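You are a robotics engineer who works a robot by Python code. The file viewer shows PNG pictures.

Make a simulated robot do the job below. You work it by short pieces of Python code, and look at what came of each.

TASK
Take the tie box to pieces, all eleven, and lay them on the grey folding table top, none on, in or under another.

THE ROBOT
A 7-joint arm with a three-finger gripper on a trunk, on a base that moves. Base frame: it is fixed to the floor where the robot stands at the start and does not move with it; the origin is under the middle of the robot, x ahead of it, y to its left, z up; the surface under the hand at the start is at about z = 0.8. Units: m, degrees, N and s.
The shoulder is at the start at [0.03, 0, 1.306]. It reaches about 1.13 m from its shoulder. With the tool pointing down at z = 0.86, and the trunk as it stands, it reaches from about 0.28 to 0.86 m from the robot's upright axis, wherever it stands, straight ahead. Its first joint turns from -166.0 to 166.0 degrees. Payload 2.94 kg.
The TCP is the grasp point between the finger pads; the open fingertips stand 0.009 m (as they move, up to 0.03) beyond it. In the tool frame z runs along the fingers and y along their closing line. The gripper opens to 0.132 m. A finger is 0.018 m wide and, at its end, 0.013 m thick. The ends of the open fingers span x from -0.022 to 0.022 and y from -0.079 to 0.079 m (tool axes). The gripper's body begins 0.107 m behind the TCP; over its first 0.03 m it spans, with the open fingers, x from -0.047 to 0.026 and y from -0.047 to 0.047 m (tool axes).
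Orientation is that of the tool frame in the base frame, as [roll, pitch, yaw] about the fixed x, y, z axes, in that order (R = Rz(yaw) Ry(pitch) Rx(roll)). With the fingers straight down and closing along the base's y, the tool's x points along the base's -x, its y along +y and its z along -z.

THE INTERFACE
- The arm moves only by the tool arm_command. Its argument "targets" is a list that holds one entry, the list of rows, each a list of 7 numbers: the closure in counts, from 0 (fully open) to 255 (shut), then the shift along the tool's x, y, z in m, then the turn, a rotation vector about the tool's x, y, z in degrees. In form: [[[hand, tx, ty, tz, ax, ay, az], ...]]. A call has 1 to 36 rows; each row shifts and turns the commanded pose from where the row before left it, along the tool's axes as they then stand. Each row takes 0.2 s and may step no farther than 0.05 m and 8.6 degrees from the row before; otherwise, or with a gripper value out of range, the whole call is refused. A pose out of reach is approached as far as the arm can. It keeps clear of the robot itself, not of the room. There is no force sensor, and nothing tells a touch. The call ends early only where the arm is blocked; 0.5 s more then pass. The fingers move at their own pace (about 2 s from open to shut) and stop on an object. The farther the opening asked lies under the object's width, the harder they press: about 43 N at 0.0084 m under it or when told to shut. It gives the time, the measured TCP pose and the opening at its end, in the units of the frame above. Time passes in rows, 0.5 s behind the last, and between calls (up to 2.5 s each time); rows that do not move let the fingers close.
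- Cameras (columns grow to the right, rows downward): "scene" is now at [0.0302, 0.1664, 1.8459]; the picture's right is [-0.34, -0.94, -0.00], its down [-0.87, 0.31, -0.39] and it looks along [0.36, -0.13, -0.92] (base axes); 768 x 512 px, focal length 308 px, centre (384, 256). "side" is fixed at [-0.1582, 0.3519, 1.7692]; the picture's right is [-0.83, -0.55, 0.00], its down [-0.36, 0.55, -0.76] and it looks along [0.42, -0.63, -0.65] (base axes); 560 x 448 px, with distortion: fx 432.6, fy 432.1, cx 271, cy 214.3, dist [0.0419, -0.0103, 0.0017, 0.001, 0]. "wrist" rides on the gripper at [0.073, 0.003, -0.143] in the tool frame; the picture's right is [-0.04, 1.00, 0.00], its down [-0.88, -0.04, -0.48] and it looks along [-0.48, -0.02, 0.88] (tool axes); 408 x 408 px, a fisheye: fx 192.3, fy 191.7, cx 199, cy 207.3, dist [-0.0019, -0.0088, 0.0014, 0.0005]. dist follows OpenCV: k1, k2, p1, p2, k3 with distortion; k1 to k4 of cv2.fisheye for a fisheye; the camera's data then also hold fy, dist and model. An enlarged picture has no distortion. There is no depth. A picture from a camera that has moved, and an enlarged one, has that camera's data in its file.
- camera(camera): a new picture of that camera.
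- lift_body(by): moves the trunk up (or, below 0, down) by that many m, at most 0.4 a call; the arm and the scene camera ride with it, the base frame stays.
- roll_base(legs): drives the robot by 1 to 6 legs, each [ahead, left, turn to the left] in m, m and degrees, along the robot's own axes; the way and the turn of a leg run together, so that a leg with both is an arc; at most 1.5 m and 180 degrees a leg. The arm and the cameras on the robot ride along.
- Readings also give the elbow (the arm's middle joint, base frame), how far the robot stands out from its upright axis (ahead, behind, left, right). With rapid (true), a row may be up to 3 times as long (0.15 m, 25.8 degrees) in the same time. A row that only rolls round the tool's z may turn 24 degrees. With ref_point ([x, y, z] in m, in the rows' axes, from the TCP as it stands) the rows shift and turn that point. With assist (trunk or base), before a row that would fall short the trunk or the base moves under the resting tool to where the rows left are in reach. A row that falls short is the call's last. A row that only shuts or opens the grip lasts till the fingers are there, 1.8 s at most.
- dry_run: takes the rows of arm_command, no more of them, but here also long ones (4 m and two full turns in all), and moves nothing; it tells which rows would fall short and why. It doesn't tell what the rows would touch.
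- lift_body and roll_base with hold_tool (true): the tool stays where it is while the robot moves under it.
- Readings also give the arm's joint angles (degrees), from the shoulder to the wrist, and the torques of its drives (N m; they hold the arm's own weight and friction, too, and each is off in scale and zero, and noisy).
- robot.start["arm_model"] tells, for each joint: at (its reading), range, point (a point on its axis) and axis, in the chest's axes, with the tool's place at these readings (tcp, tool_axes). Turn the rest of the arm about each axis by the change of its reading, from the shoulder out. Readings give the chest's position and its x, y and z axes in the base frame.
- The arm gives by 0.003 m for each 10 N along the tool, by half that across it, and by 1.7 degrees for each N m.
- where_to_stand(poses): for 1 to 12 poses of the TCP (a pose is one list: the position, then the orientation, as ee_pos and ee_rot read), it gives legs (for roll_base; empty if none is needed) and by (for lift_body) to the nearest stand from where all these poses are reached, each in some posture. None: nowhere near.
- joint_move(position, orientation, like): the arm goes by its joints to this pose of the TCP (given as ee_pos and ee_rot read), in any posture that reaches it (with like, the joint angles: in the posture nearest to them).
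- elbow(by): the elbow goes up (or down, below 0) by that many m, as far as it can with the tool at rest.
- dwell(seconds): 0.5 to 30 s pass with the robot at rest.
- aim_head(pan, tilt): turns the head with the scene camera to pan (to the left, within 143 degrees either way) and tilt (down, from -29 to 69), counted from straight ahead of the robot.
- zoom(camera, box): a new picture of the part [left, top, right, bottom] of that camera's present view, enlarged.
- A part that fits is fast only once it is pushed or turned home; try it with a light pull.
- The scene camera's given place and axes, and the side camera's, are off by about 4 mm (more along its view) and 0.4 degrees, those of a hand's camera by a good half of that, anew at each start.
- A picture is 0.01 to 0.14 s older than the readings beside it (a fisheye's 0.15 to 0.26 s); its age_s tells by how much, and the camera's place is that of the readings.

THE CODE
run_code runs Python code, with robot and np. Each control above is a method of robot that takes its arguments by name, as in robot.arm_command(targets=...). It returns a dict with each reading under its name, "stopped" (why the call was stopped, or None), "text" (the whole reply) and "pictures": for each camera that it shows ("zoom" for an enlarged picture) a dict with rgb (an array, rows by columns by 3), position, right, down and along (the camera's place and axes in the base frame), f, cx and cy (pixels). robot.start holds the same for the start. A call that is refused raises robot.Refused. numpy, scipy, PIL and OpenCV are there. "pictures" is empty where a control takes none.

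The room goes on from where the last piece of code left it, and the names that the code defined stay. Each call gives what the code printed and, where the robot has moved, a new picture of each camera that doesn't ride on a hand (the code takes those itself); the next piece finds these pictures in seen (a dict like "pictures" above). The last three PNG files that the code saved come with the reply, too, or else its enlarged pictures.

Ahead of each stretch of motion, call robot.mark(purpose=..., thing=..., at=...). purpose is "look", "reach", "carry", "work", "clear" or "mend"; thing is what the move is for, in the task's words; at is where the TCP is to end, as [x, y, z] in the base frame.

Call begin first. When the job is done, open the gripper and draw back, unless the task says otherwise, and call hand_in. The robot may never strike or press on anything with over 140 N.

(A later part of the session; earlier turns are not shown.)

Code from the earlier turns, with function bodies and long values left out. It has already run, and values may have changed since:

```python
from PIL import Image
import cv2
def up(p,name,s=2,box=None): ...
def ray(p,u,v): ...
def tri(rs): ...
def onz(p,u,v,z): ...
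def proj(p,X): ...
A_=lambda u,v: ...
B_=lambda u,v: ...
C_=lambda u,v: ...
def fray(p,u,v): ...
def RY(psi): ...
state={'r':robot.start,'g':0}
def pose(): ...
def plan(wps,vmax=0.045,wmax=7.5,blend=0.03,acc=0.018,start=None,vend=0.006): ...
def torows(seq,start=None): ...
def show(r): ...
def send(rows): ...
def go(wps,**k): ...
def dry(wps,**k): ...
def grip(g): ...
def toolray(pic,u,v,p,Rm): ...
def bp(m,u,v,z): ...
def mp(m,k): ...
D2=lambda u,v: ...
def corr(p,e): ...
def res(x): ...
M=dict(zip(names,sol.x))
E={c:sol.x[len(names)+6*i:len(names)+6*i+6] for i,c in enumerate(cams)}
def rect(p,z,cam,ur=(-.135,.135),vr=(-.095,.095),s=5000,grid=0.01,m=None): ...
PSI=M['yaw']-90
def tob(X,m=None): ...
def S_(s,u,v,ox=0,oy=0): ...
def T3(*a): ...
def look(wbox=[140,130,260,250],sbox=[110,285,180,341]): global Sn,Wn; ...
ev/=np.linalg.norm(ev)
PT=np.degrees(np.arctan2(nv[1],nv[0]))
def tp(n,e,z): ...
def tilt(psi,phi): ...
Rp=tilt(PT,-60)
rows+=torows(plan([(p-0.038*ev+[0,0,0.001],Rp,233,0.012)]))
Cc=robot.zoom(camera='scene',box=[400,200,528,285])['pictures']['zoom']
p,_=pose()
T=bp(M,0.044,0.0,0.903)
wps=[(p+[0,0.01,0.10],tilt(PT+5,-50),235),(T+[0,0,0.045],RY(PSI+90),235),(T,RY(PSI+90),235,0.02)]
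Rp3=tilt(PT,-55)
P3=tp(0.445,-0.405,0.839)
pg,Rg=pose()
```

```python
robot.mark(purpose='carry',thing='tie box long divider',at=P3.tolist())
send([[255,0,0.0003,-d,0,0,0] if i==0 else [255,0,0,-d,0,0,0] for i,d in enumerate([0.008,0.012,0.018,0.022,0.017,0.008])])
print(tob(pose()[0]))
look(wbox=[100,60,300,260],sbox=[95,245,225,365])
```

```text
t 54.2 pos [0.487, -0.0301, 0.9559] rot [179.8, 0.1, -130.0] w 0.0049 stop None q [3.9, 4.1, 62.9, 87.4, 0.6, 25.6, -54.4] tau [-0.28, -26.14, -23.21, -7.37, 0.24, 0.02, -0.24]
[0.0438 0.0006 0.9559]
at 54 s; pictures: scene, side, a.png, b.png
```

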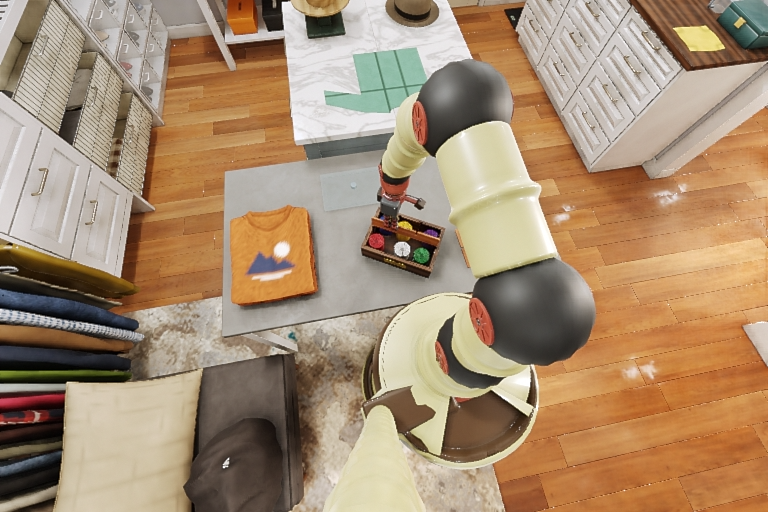

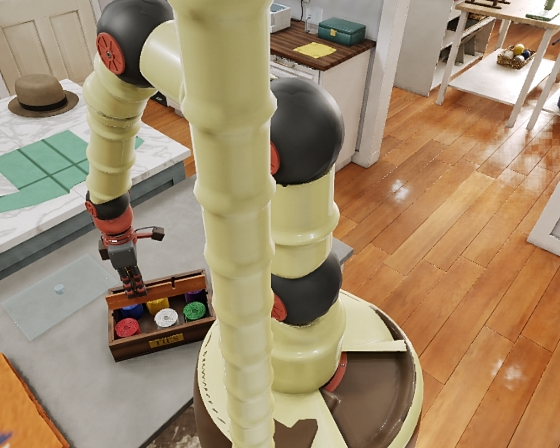

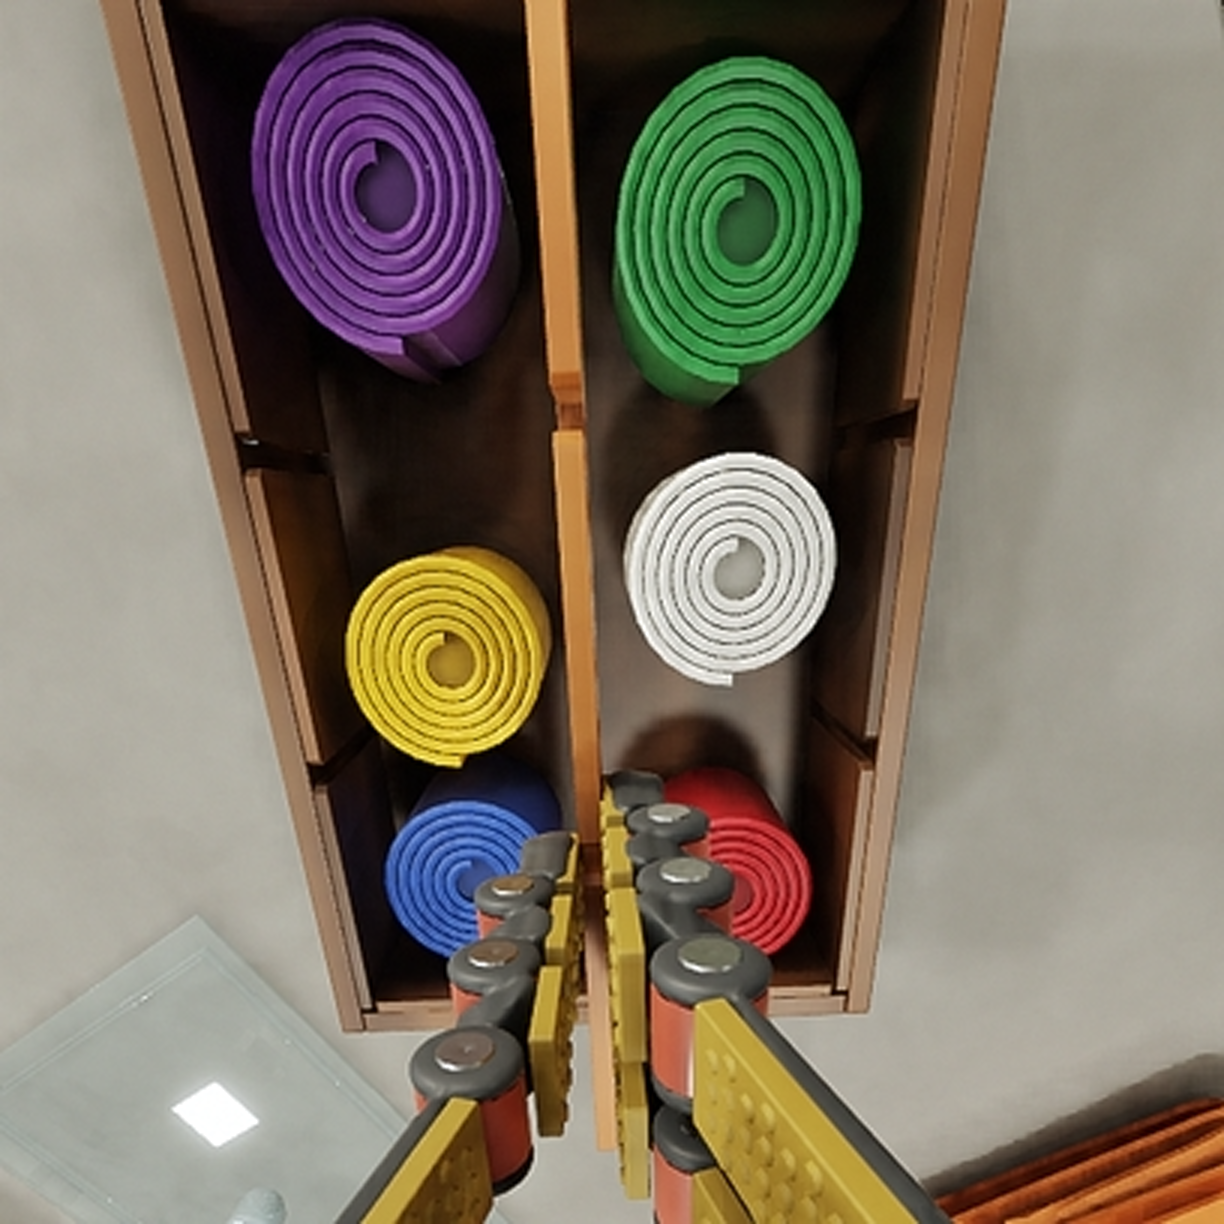

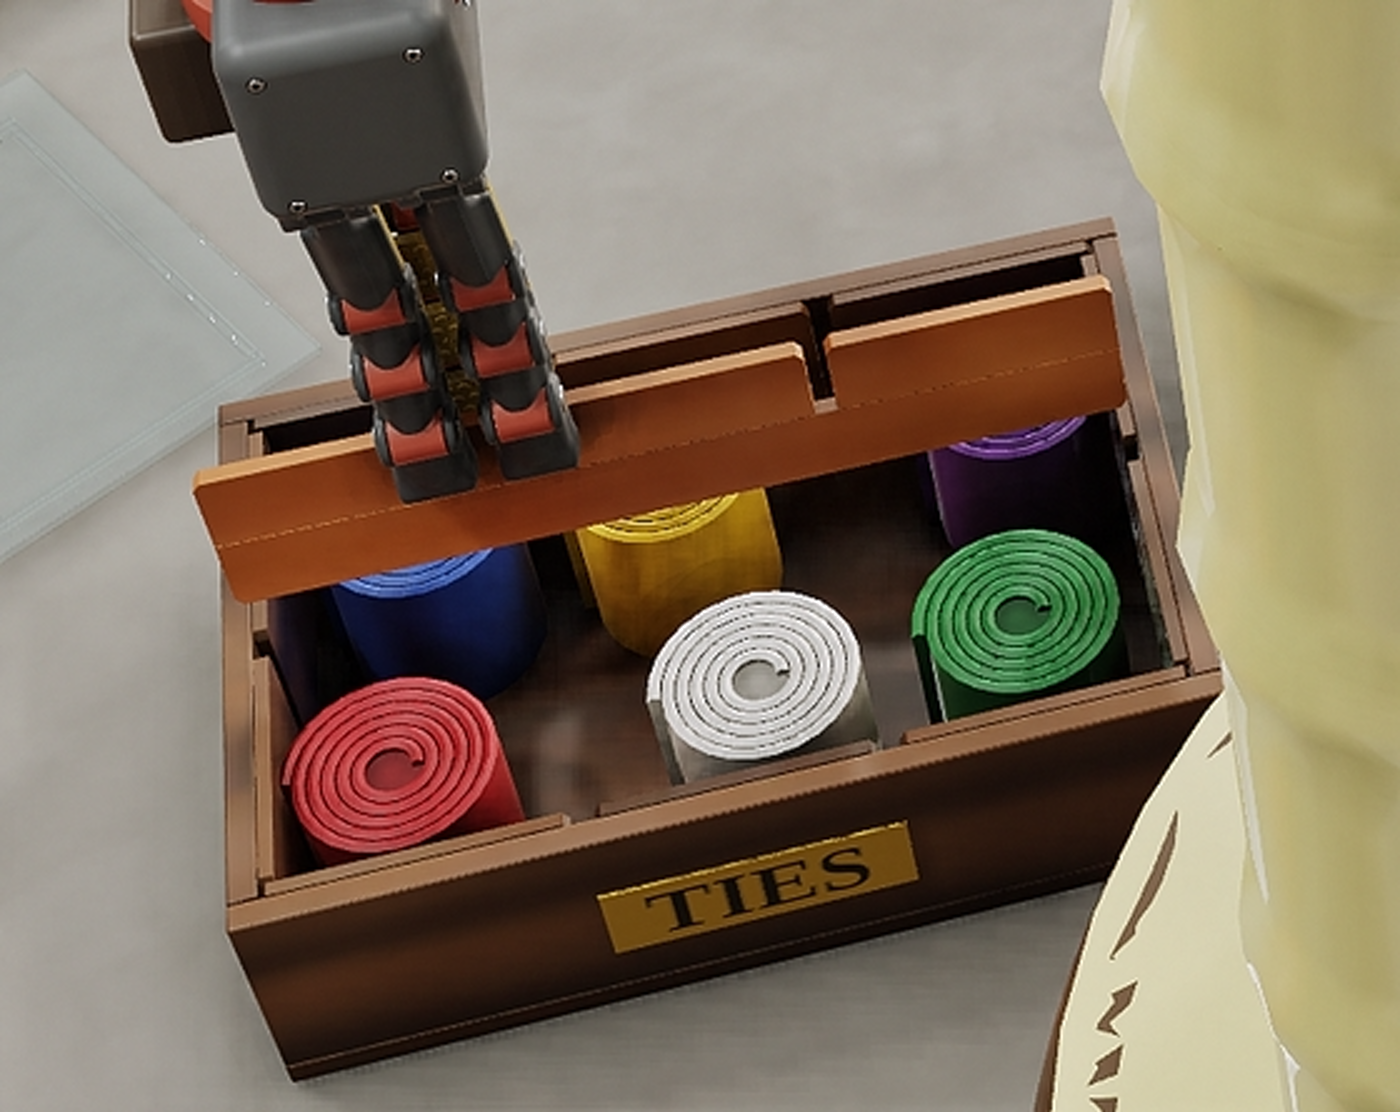

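```python
p,_=pose();Q=tp(0.445,-0.395,0.925)
wps=[(p+(Q-p)*f+[0,0,0.012*np.sin(np.pi*f)],tilt(PSI+90+(PT-PSI-90)*f,-48*f),255) for f in (0.25,0.5,0.75,1.0)]+[(P3+[0,0,0.015],Rp3,255,0.03),(P3+[0,0,0.0005],Rp3,255,0.008)]
for q,Rq,g in plan(wps,blend=0.03):
    c=[q+Rq@np.array([x,0,0.065]) for x in(-0.077,0.165)];print(tob(c[0]),tob(c[1]))
dry(wps,blend=0.03)
go(wps,blend=0.03)
Wn=robot.zoom(camera='wrist',box=[100,50,300,250])['pictures']['zoom'];up(Wn,'a.png',3)
Cb=robot.zoom(camera='scene',box=[355,195,483,280])['pictures']['zoom']
Image.fromarray(rect(Cb,M['z3'],'scene')).save('b.png')
```

```text
[0.108  0.0077 0.8914] [-0.1339 -0.0011  0.8903]
[0.0794 0.0233 0.8921] [-0.1611 -0.0032  0.8903]
[0.0403 0.0447 0.8928] [-0.1964 -0.0059  0.8917]
[0.0015 0.0664 0.8932] [-0.2289 -0.0078  0.8921]
[-0.0367  0.0883  0.8933] [-0.2584 -0.0087  0.8917]
[-0.0754  0.1104  0.8927] [-0.2861 -0.0085  0.8926]
[-0.1134  0.1333  0.8916] [-0.3111 -0.0062  0.8901]
[-0.152   0.1565  0.8898] [-0.3346 -0.0022  0.8886]
[-0.1909  0.1802  0.8876] [-0.3566  0.0039  0.8867]
[-0.2301  0.2046  0.885 ] [-0.3772  0.0125  0.8834]
[-0.2652  0.2266  0.8794] [-0.3934  0.0213  0.8788]
[-0.2774  0.2337  0.8622] [-0.4009  0.0256  0.8622]
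[-0.2798  0.235   0.836 ] [-0.4033  0.0269  0.836 ]
[-0.2809  0.2357  0.8181] [-0.4044  0.0276  0.8181]
[-0.2811  0.2358  0.81  ] [-0.4047  0.0277  0.81  ]
[-0.2811  0.2358  0.8022] [-0.4047  0.0277  0.8022]
16 rows every row is in reach
16 rows
t 58.5 pos [0.3751, -0.471, 0.8418] rot [125.0, -0.2, 170.8] w 0.0049 stop None q [65.9, 78.1, 27.4, 28.2, 26.8, 95.4, -66.5] tau [0.4, -49.41, -22.98, -8.38, 0.76, 1.86, -0.06]
at 59 s; pictures: scene, side, a.png, b.png
```

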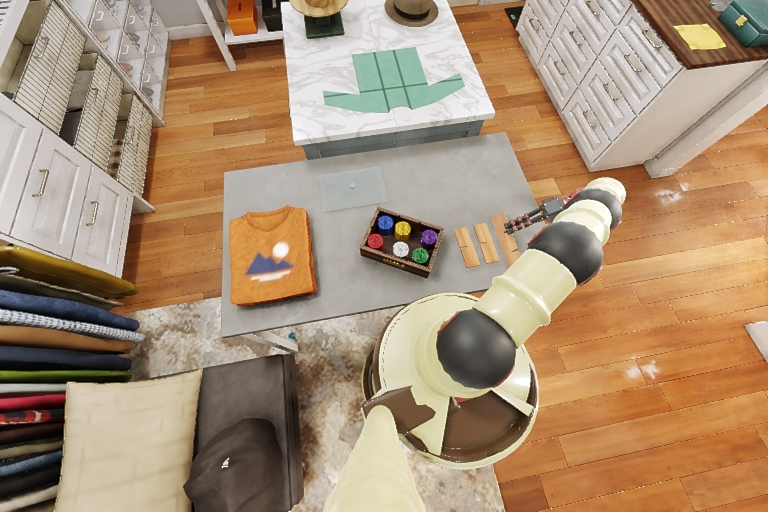

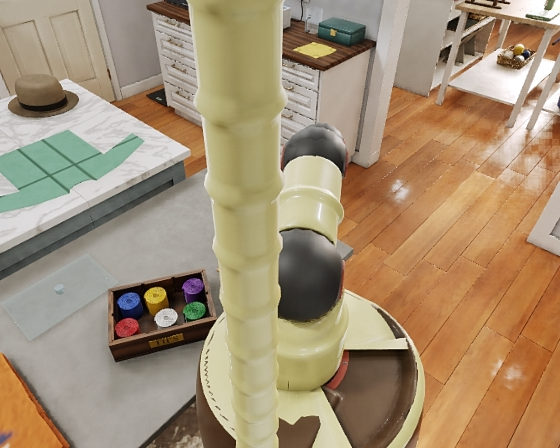

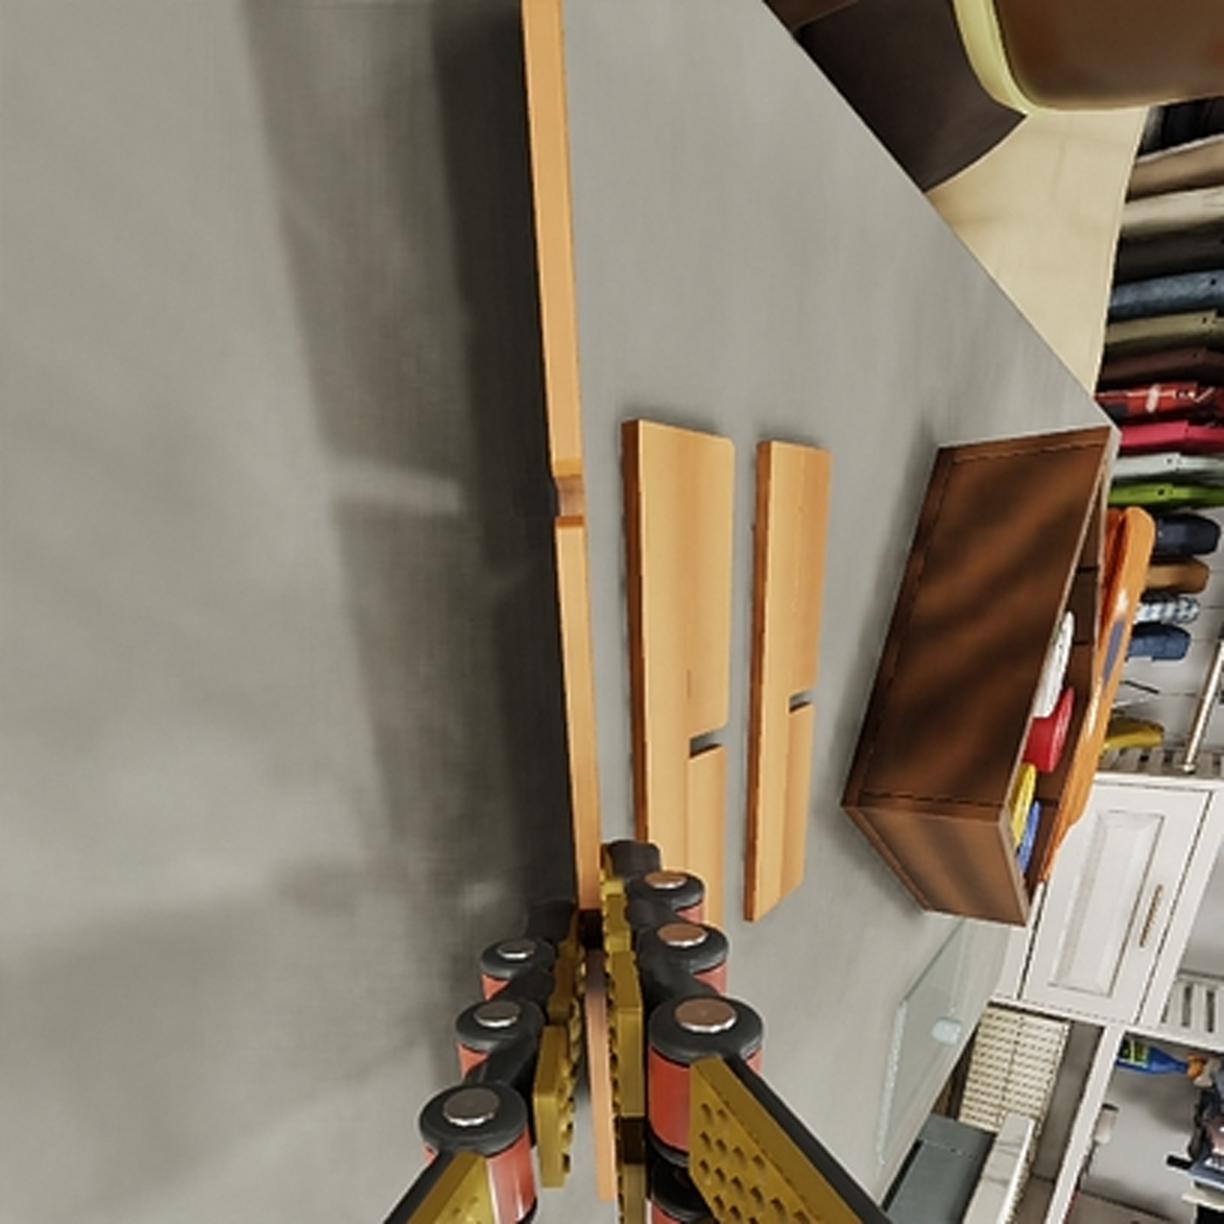

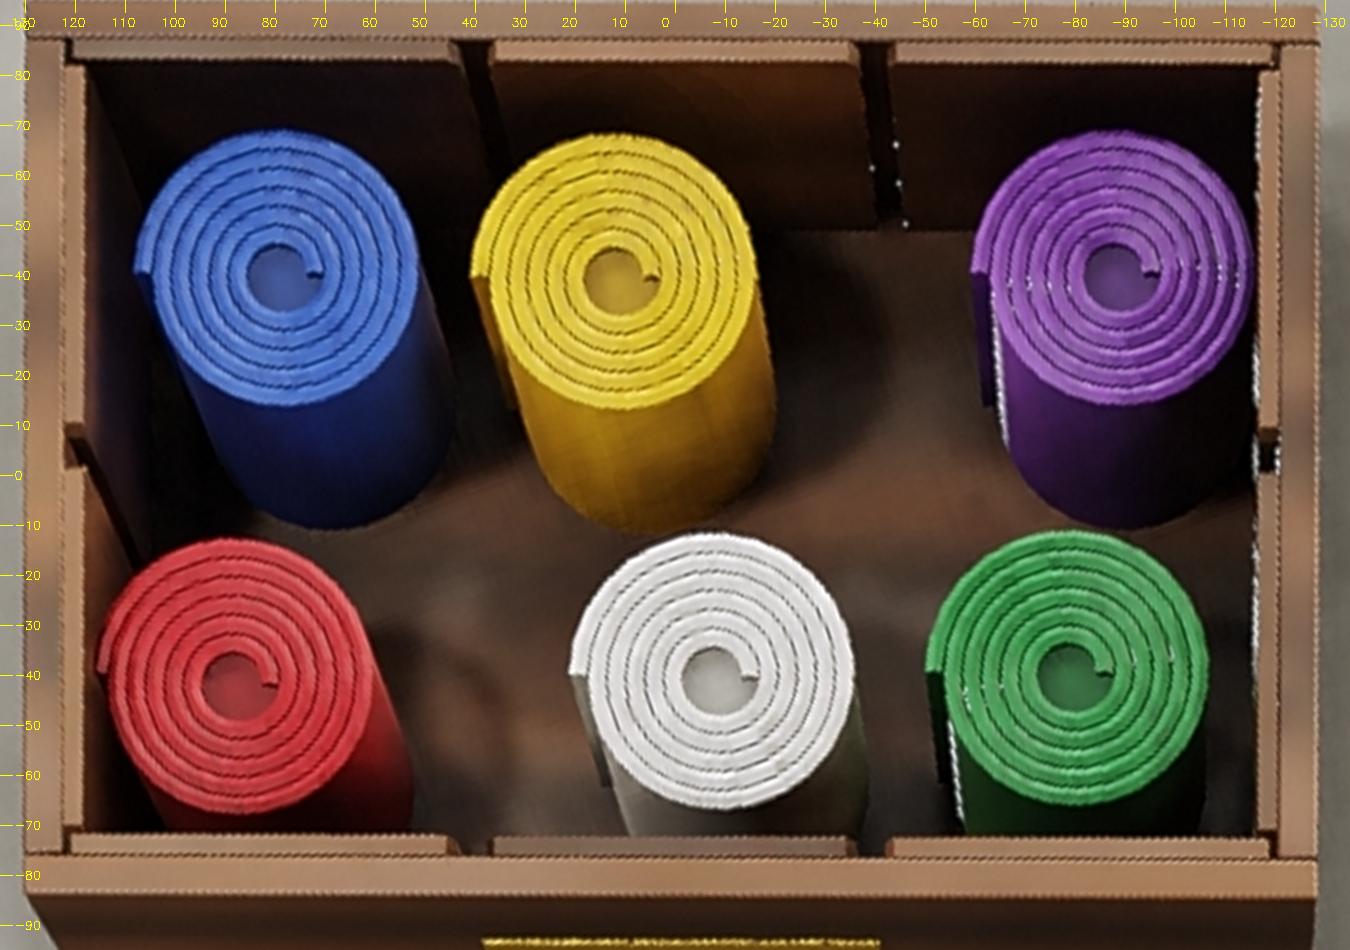

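```python
p,_=pose()
robot.mark(purpose='clear',thing='tie box long divider',at=(p-0.036*ev).tolist())
rows=[[232,0,0,0,0,0,0]]
state['g']=232
rows+=torows(plan([(p-0.036*ev+[0,0,-0.001],Rp3,232,0.012)]))
send(rows)
Cc=robot.zoom(camera='scene',box=[420,190,548,275])['pictures']['zoom'];up(Cc,'a.png',1.5)
ties={'blue':(0.079,0.0405),'yellow':(0.012,0.040),'purple':(-0.0885,0.0405),'red':(0.088,-0.041),'white':(-0.008,-0.040),'green':(-0.079,-0.039)}
def clear(name,th,half,sy=0,others=None):
    c=np.array(ties[name]);y=np.array([np.cos(np.radians(th)),np.sin(np.radians(th))]);x=np.array([-y[1],y[0]]);c=c+sy*y
    def blk(sg,w,t):
        return np.array([c+sg*(half+b)*y+a*x for a in np.linspace(-w,w,23) for b in np.linspace(0,t,8)])
    tips=np.r_[blk(1,.022,.0155),blk(-1,.009,.0155)];kn=np.r_[blk(1,.0235,.021),blk(-1,.0105,.021)]
    wall=lambda P:min((0.1165-np.abs(P[:,0])).min(),(0.0768-np.abs(P[:,1]-0.0005)).min())
    oth=min([np.linalg.norm(tips-np.array(ties[k]),axis=1).min()-0.028 for k in (others or ties) if k!=name])
    return wall(tips),wall(kn),oth,half-0.028-abs(sy)
for nm in('white','yellow'):
    best=sorted([(min(clear(nm,th,h,sy)),th,h,sy) for th in range(-180,180,2) for h in(0.030,0.031,0.032) for sy in (0,)],reverse=True)[:6]
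    for b in best:print(nm,b,np.round(clear(nm,*b[1:]),4))
```

```text
t 60.4 pos [0.3687, -0.506, 0.8394] rot [124.8, 0.2, 170.8] w 0.012 stop None q [67.4, 87.4, 18.6, 21.6, 26.4, 101.5, -65.1] tau [-0.08, -49.79, -24.57, -10.25, 0.77, 2.1, -0.09]
white (0.0019999999999999983, 28, 0.03, 0) [0.007  0.0031 0.0023 0.002 ]
white (np.float64(0.0017141411752008145), 28, 0.031, 0) [0.0065 0.0026 0.0017 0.003 ]
white (np.float64(0.0017067332602633822), 30, 0.03, 0) [0.0058 0.0017 0.0034 0.002 ]
white (np.float64(0.0012067332602633818), 30, 0.031, 0) [0.0053 0.0012 0.003  0.003 ]
white (np.float64(0.0011974411673243736), 28, 0.032, 0) [0.0061 0.0021 0.0012 0.004 ]
white (np.float64(0.001148187298510725), 26, 0.03, 0) [0.0083 0.0045 0.0011 0.002 ]
yellow (np.float64(0.000537505697096631), -148, 0.03, 0) [0.0056 0.0014 0.0005 0.002 ]
yellow (np.float64(0.00014641837361600157), -148, 0.031, 0) [0.005  0.0008 0.0001 0.003 ]
yellow (np.float64(7.626741116396885e-05), -146, 0.03, 0) [0.0044 0.0001 0.0019 0.002 ]
yellow (np.float64(-0.00021416722296353774), -148, 0.032, 0) [ 0.0045  0.0003 -0.0002  0.004 ]
yellow (np.float64(-0.0004829254923067877), -146, 0.031, 0) [ 0.0038 -0.0005  0.0016  0.003 ]
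yellow (np.float64(-0.0007532141022039592), -150, 0.03, 0) [ 0.0068  0.0027 -0.0008  0.002 ]
at 60 s; pictures: scene, side, a.png
```

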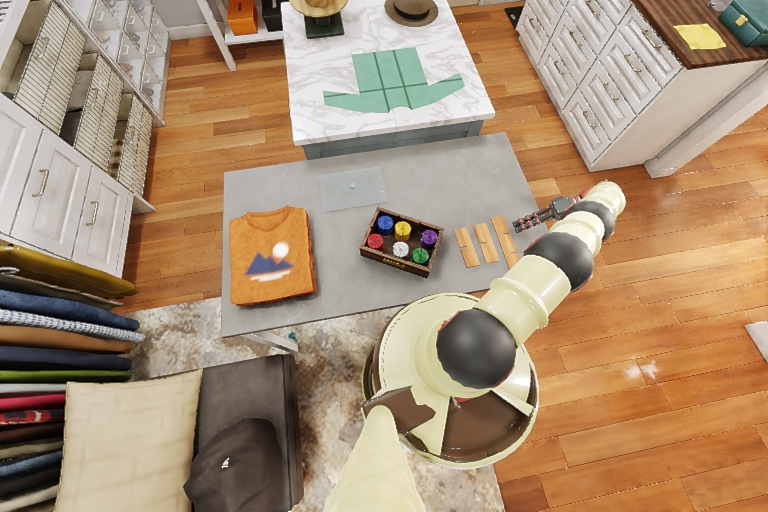

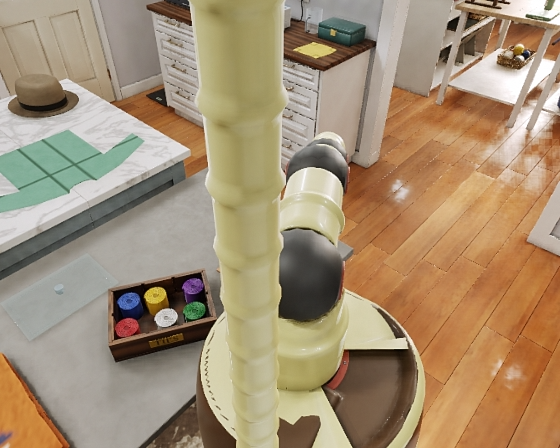

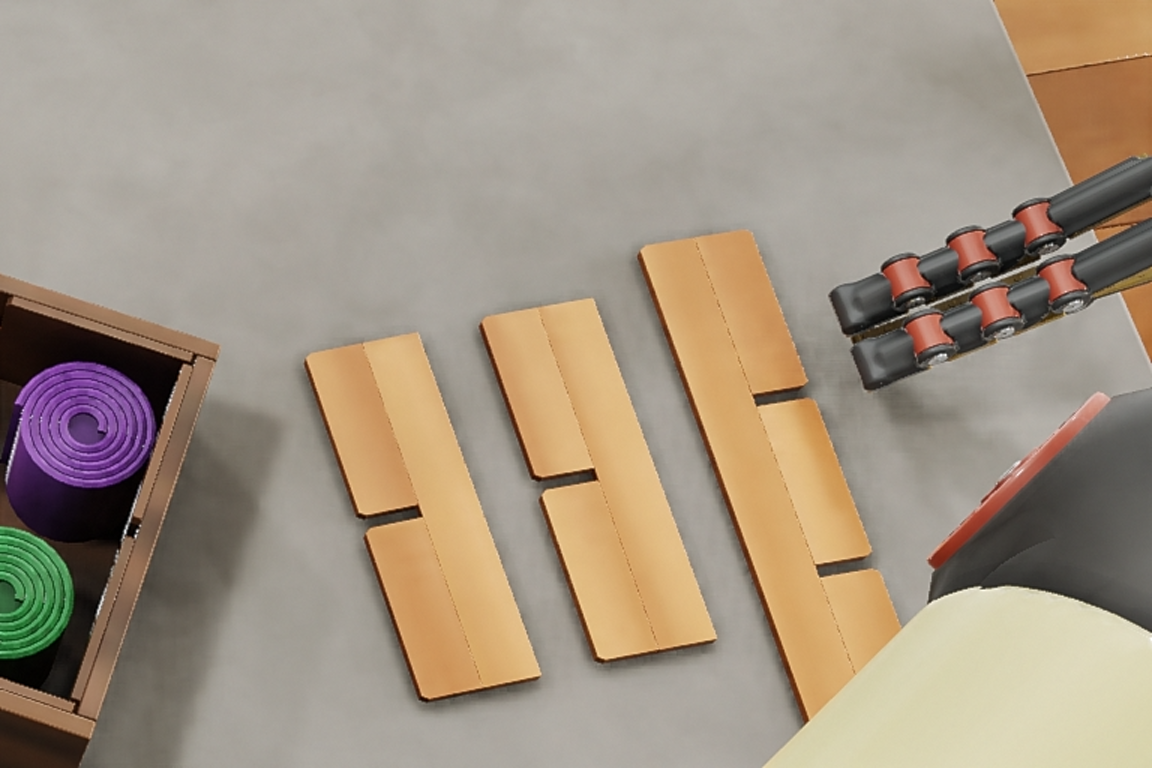

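```python
def G(w):return int(round(255*(1-w/0.1322)))
p,_=pose()
T=bp(M,-0.008-0.001,-0.040,0.900);Rw=RY(PSI-29)
robot.mark(purpose='reach',thing='white tie',at=T.tolist())
wps=[(p+[0,0.015,0.09],tilt(PT-8,-45),G(.063)),(T+[0,0,0.04],Rw,G(.063)),(T,Rw,G(.063),0.02)]
dry(wps,blend=0.03)
go(wps,blend=0.03)
def tlook(wbox=[110,110,290,290],sbox=[100,270,215,362],z=0.8635):
    look(wbox,sbox)
    # rectified wrist view in the tool's own x,y at the ties' top, with the fingertips' footprint
    p,Rm=pose();w=state['r']['grip_width']/2
    s=8000;ys=np.arange(-.075,.075,1/s);xs=np.arange(.06,-.06,-1/s);YY,XX=np.meshgrid(ys,xs)
    q=corr(Wn,EW)
    X=p+XX[...,None]*Rm[:,0]+YY[...,None]*Rm[:,1]+(p[2]-z)*Rm[:,2]-q['position'];zz=X@q['along']
    im=cv2.remap(Wn['rgb'],(q['cx']+q['f']*(X@q['right'])/zz).astype('f4'),(q['cy']+q['f']*(X@q['down'])/zz).astype('f4'),cv2.INTER_CUBIC)
    f=lambda x,y:(int((y+.075)*s),int((.06-x)*s))
    for x0,x1,y0,y1 in[(-.009,.009,-w-.013,-w),(.004,.022,w,w+.013),(-.022,-.004,w,w+.013)]:cv2.rectangle(im,f(x0,y0),f(x1,y1),(0,255,255),1)
    cv2.circle(im,f(0,0),int(.028*s),(255,0,255),1);cv2.drawMarker(im,f(0,0),(255,0,255))
    Image.fromarray(im).save('a.png')
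EW=E['wrist'].copy();EW[0]=0.0004;EW[4]=0.05
print(tob(pose()[0]))
tlook()
```

```text
16 rows every row is in reach
16 rows
t 65.3 pos [0.4223, -0.0458, 0.8977] rot [-179.8, 0.0, 111.1] w 0.0634 stop None q [6.6, 30.5, 29.2, 117.3, -3.3, 2.9, 65.5] tau [-0.25, -29.68, -16.68, -3.4, 0.1, -0.24, -0.04]
[-0.0097 -0.039   0.8977]
at 65 s; pictures: scene, side, b.png, a.png
```

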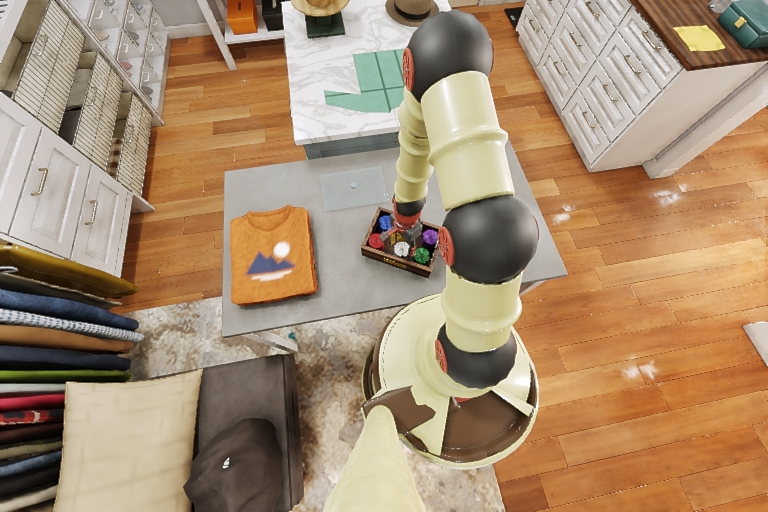

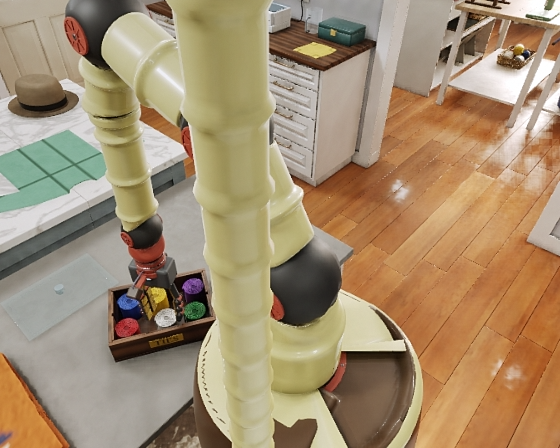

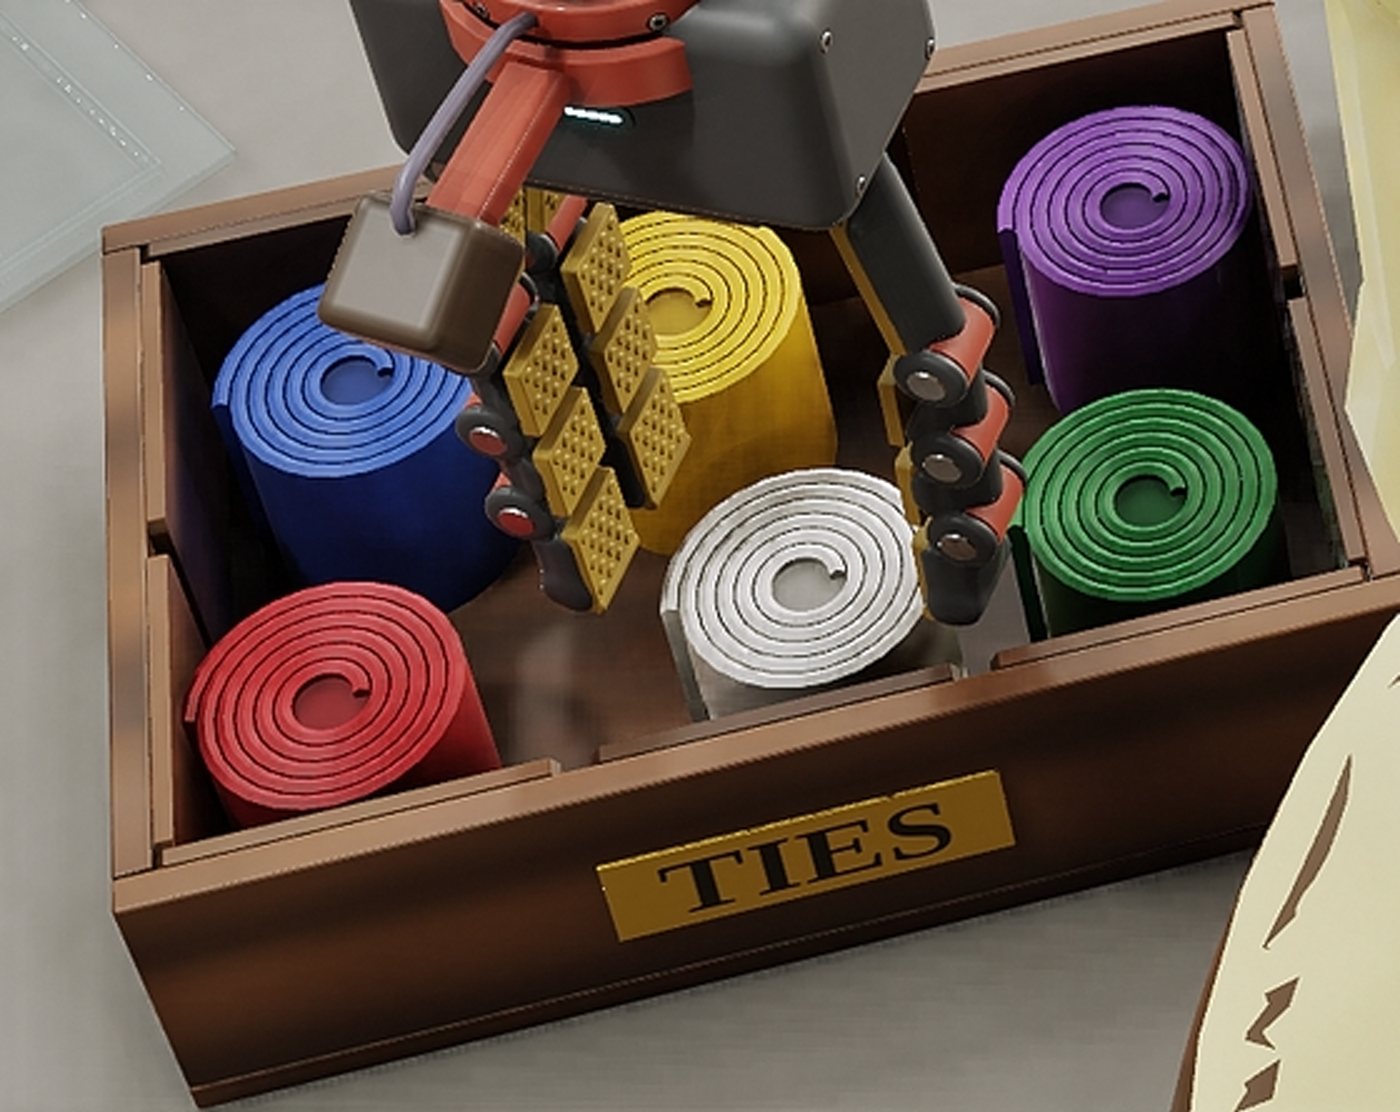

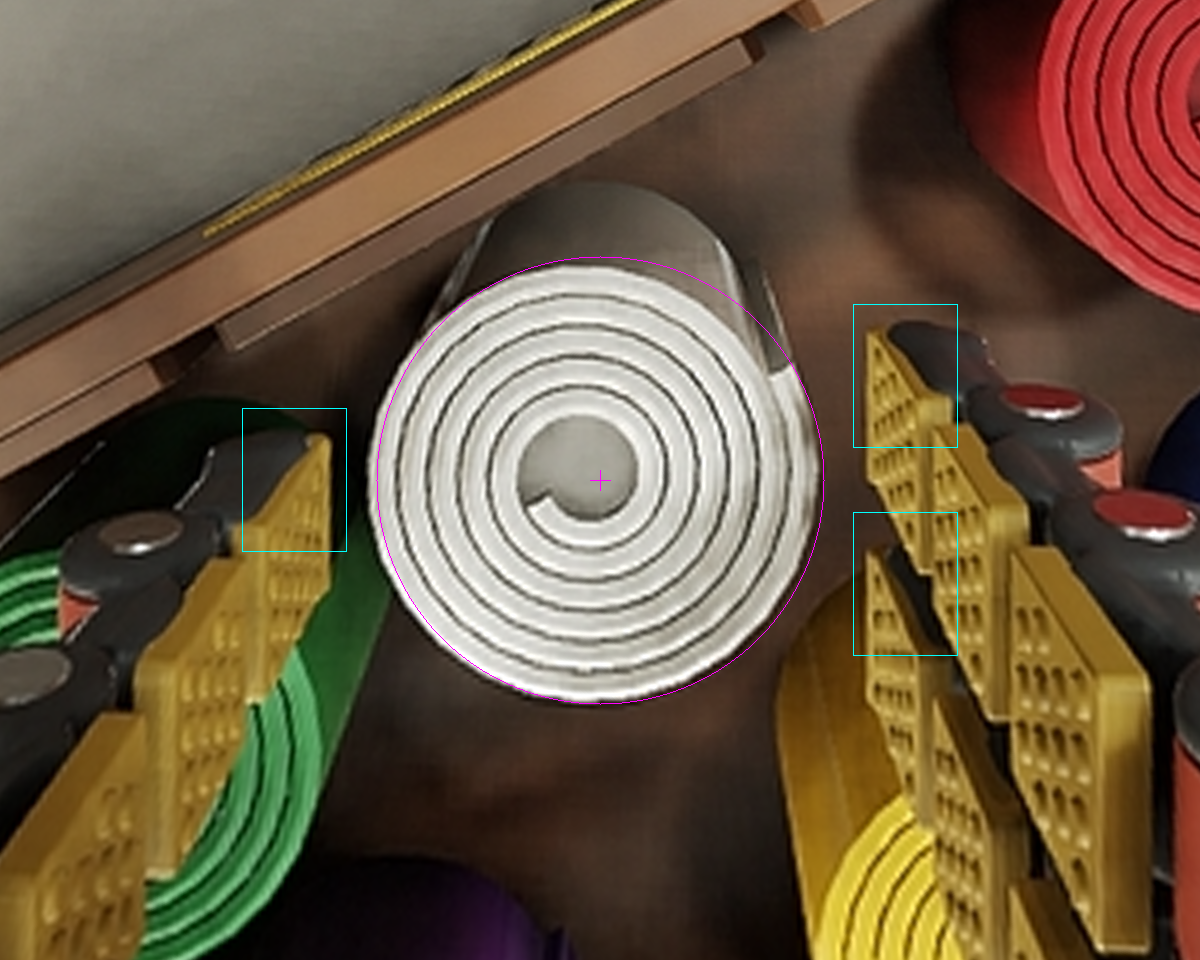

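```python
g=G(.063);gc=G(.050)
robot.mark(purpose='reach',thing='white tie',at=bp(M,-0.009,-0.040,0.870).tolist())
send([[g,0,-0.0007,0.007,0,0,0],[g,0,0,0.009,0,0,0],[g,0,0,0.008,0,0,0],[g,0,0,0.004,0,0,0],[g,0,0,0,0,0,0],[gc,0,0,0,0,0,0]])
pg,Rg=pose();print(tob(pg))
tlook()
```

```text
t 67.7 pos [0.4225, -0.046, 0.8698] rot [-179.9, 0.0, 111.1] w 0.0553 stop None q [6.6, 32.6, 32.6, 113.7, -6.3, 1.1, 68.6] tau [-0.05, -30.03, -16.4, -2.36, 0.21, -0.44, -0.04]
[-0.0097 -0.0387  0.8698]
at 68 s; pictures: scene, side, b.png, a.png
```

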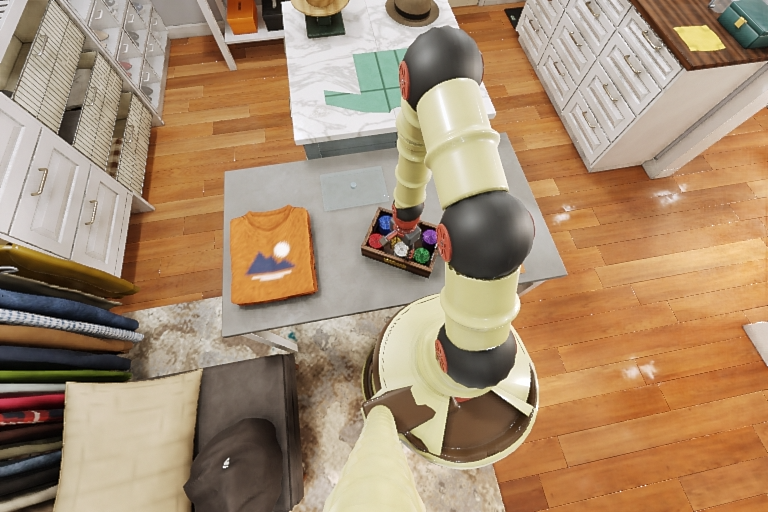

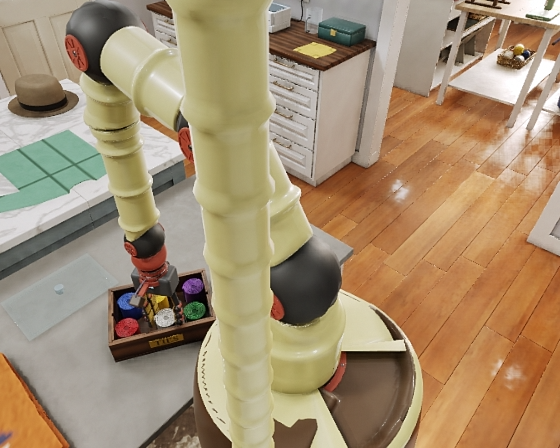

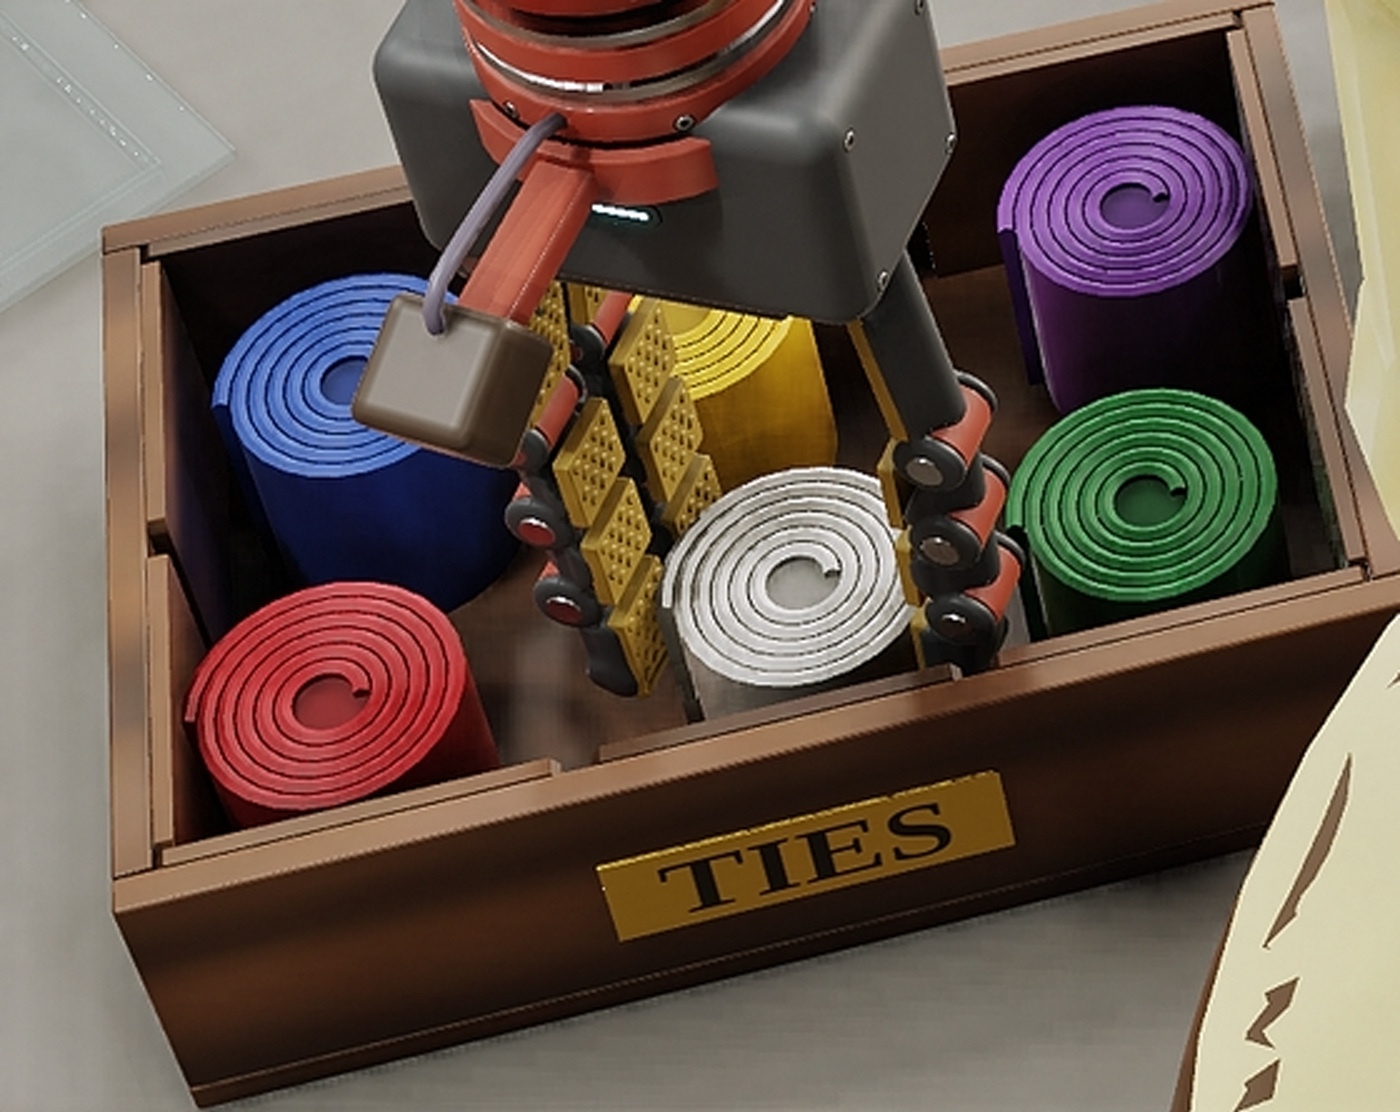

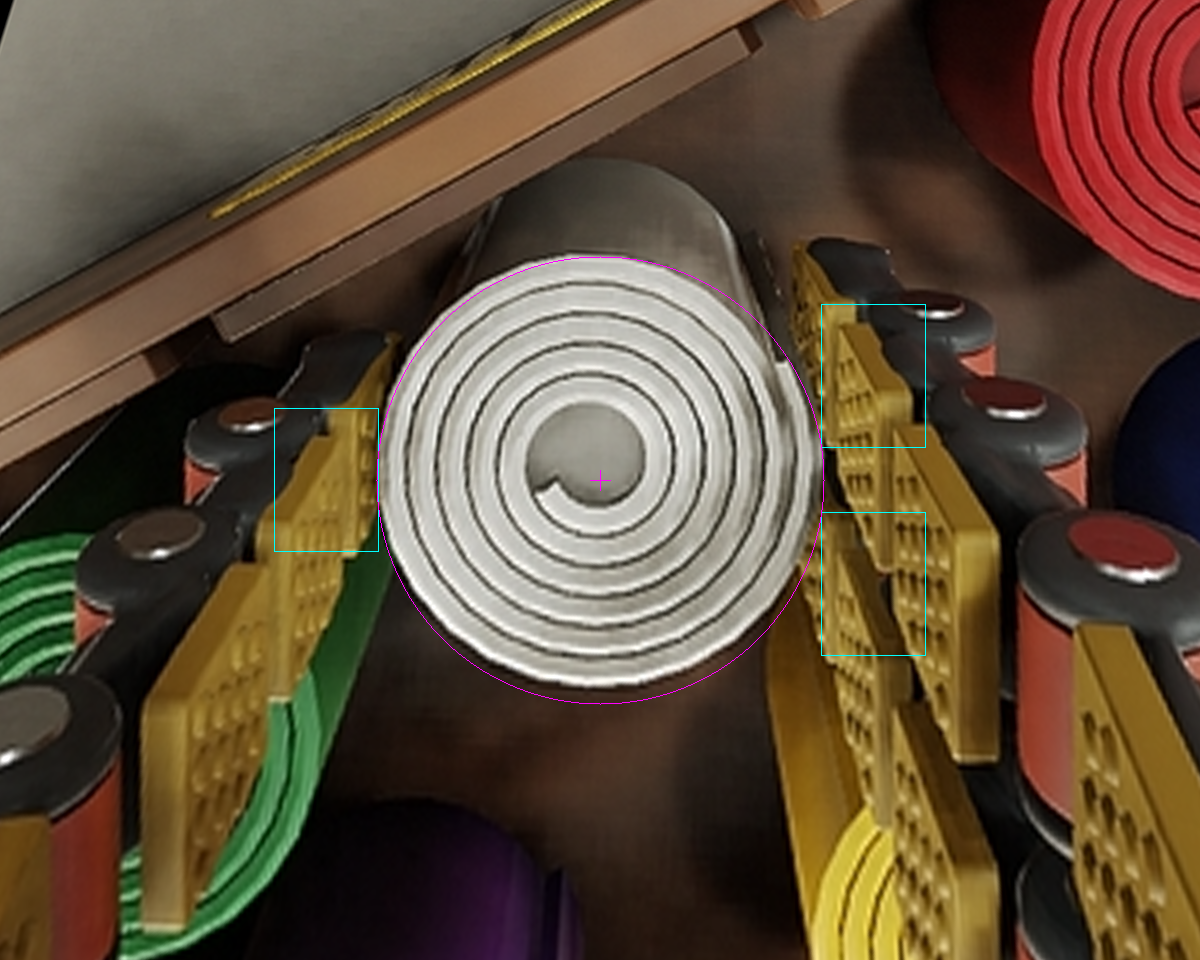

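```python
def carry(name,n,e,psi,pg,Rg,up=0.095):
    P=tp(n,e,pg[2]-0.0062)
    robot.mark(purpose='carry',thing=name,at=P.tolist())
    wps=[(pg+[0,0,0.03],Rg,gc,0.02),(pg+[0,0,up],Rg,gc,0.035),(P+[0,0,up-0.003],RY(psi),gc),(P+[0,0,0.012],RY(psi),gc,0.03),(P,RY(psi),gc,0.008)]
    dry(wps,blend=0.022)
    go(wps,blend=0.022)
    Wn=robot.zoom(camera='wrist',box=[100,100,300,300])['pictures']['zoom'];up_(Wn,'a.png',2)
    return P
up_=up
P=carry('white tie',0.74,-0.28,15,pg,Rg)
print(P)
```

```text
20 rows every row is in reach
20 rows
t 72.9 pos [0.6862, -0.3922, 0.8664] rot [-179.7, -0.1, -164.9] w 0.0553 stop None q [30.9, 68.0, 8.8, 58.2, -0.2, 44.5, -45.9] tau [-0.77, -51.55, -26.51, -10.51, 0.32, -0.26, -0.12]
[ 0.686  -0.3941  0.8636]
at 73 s; pictures: scene, side, a.png
```

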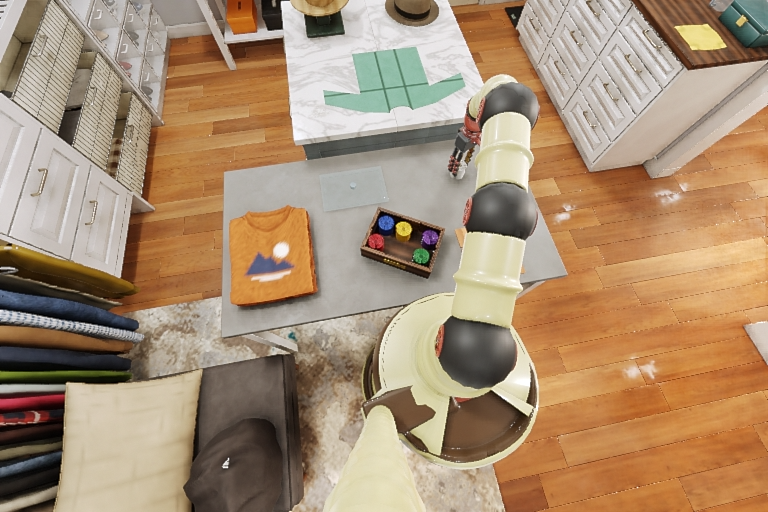

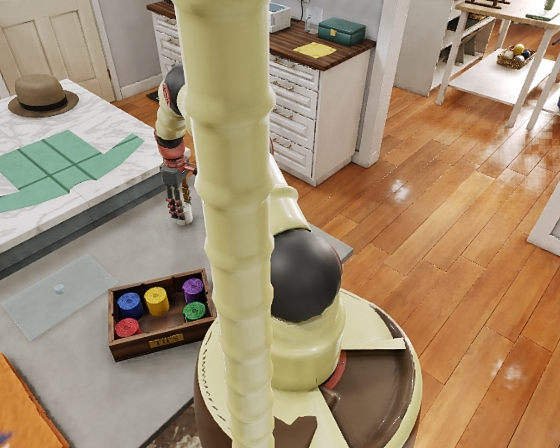

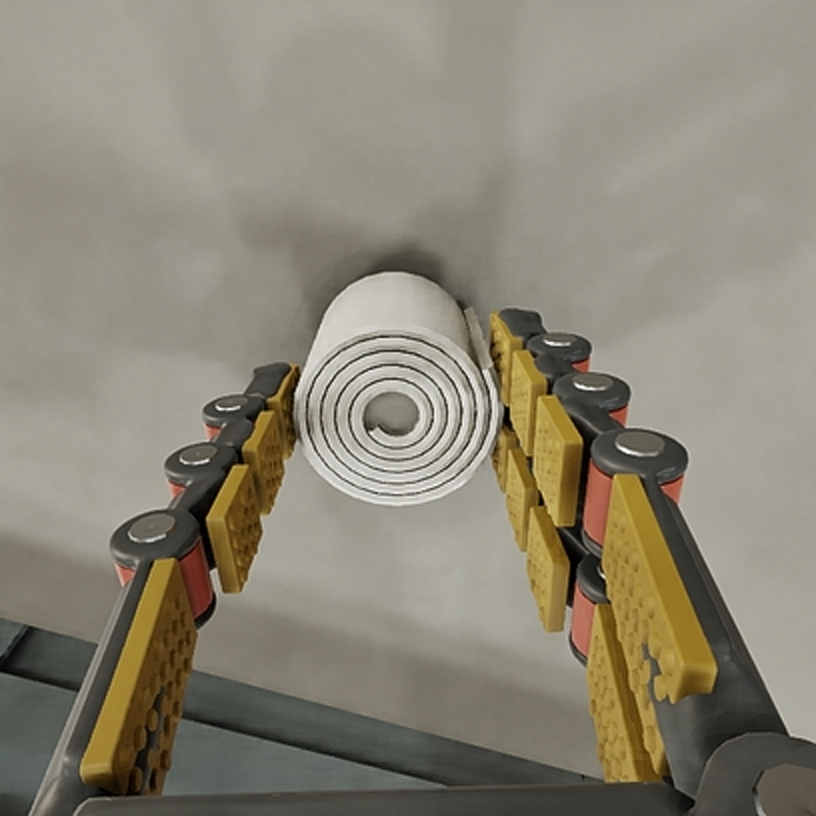

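```python
send([[gc,0,0,0.003,0,0,0]])
p,Rm=pose()
robot.mark(purpose='clear',thing='white tie',at=(p+[0,0,0.06]).tolist())
grip(G(.066))
Cb=robot.zoom(camera='scene',box=[355,195,483,280])['pictures']['zoom']
Image.fromarray(rect(Cb,M['z3'],'scene')).save('c.png')
del ties['white']
best=sorted([(min(np.array(clear('yellow',th,h,sy))+[0,0.001,0.002,0]),th,h,sy) for th in range(-180,180,1) for h in(0.031,0.032) for sy in (0,)],reverse=True)[:4]
for b in best:print(b,np.round(clear('yellow',*b[1:]),4))
```

```text
t 73.6 pos [0.6861, -0.3927, 0.8626] rot [-179.7, -0.1, -164.9] w 0.0553 stop None q [31.0, 68.2, 8.9, 58.1, -0.2, 44.3, -45.9] tau [-0.11, -51.46, -26.94, -10.5, 0.16, -0.22, -0.07]
t 74.3 pos [0.6852, -0.3934, 0.8624] rot [-179.8, -0.1, -164.9] w 0.066 stop None q [30.9, 68.4, 8.8, 57.9, -0.2, 44.6, -45.9] tau [-0.26, -50.28, -26.84, -10.25, 0.25, -0.09, -0.09]
(np.float64(0.0018396932502308663), -148, 0.031, 0) [0.005  0.0008 0.0001 0.003 ]
(np.float64(0.0014612429836417789), -149, 0.031, 0) [ 0.0056  0.0015 -0.0005  0.003 ]
(np.float64(0.0013097739859976578), -148, 0.032, 0) [ 0.0045  0.0003 -0.0002  0.004 ]
(np.float64(0.0011727292157916172), -147, 0.031, 0) [0.0044 0.0002 0.0008 0.003 ]
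at 74 s; pictures: scene, side, c.png
```

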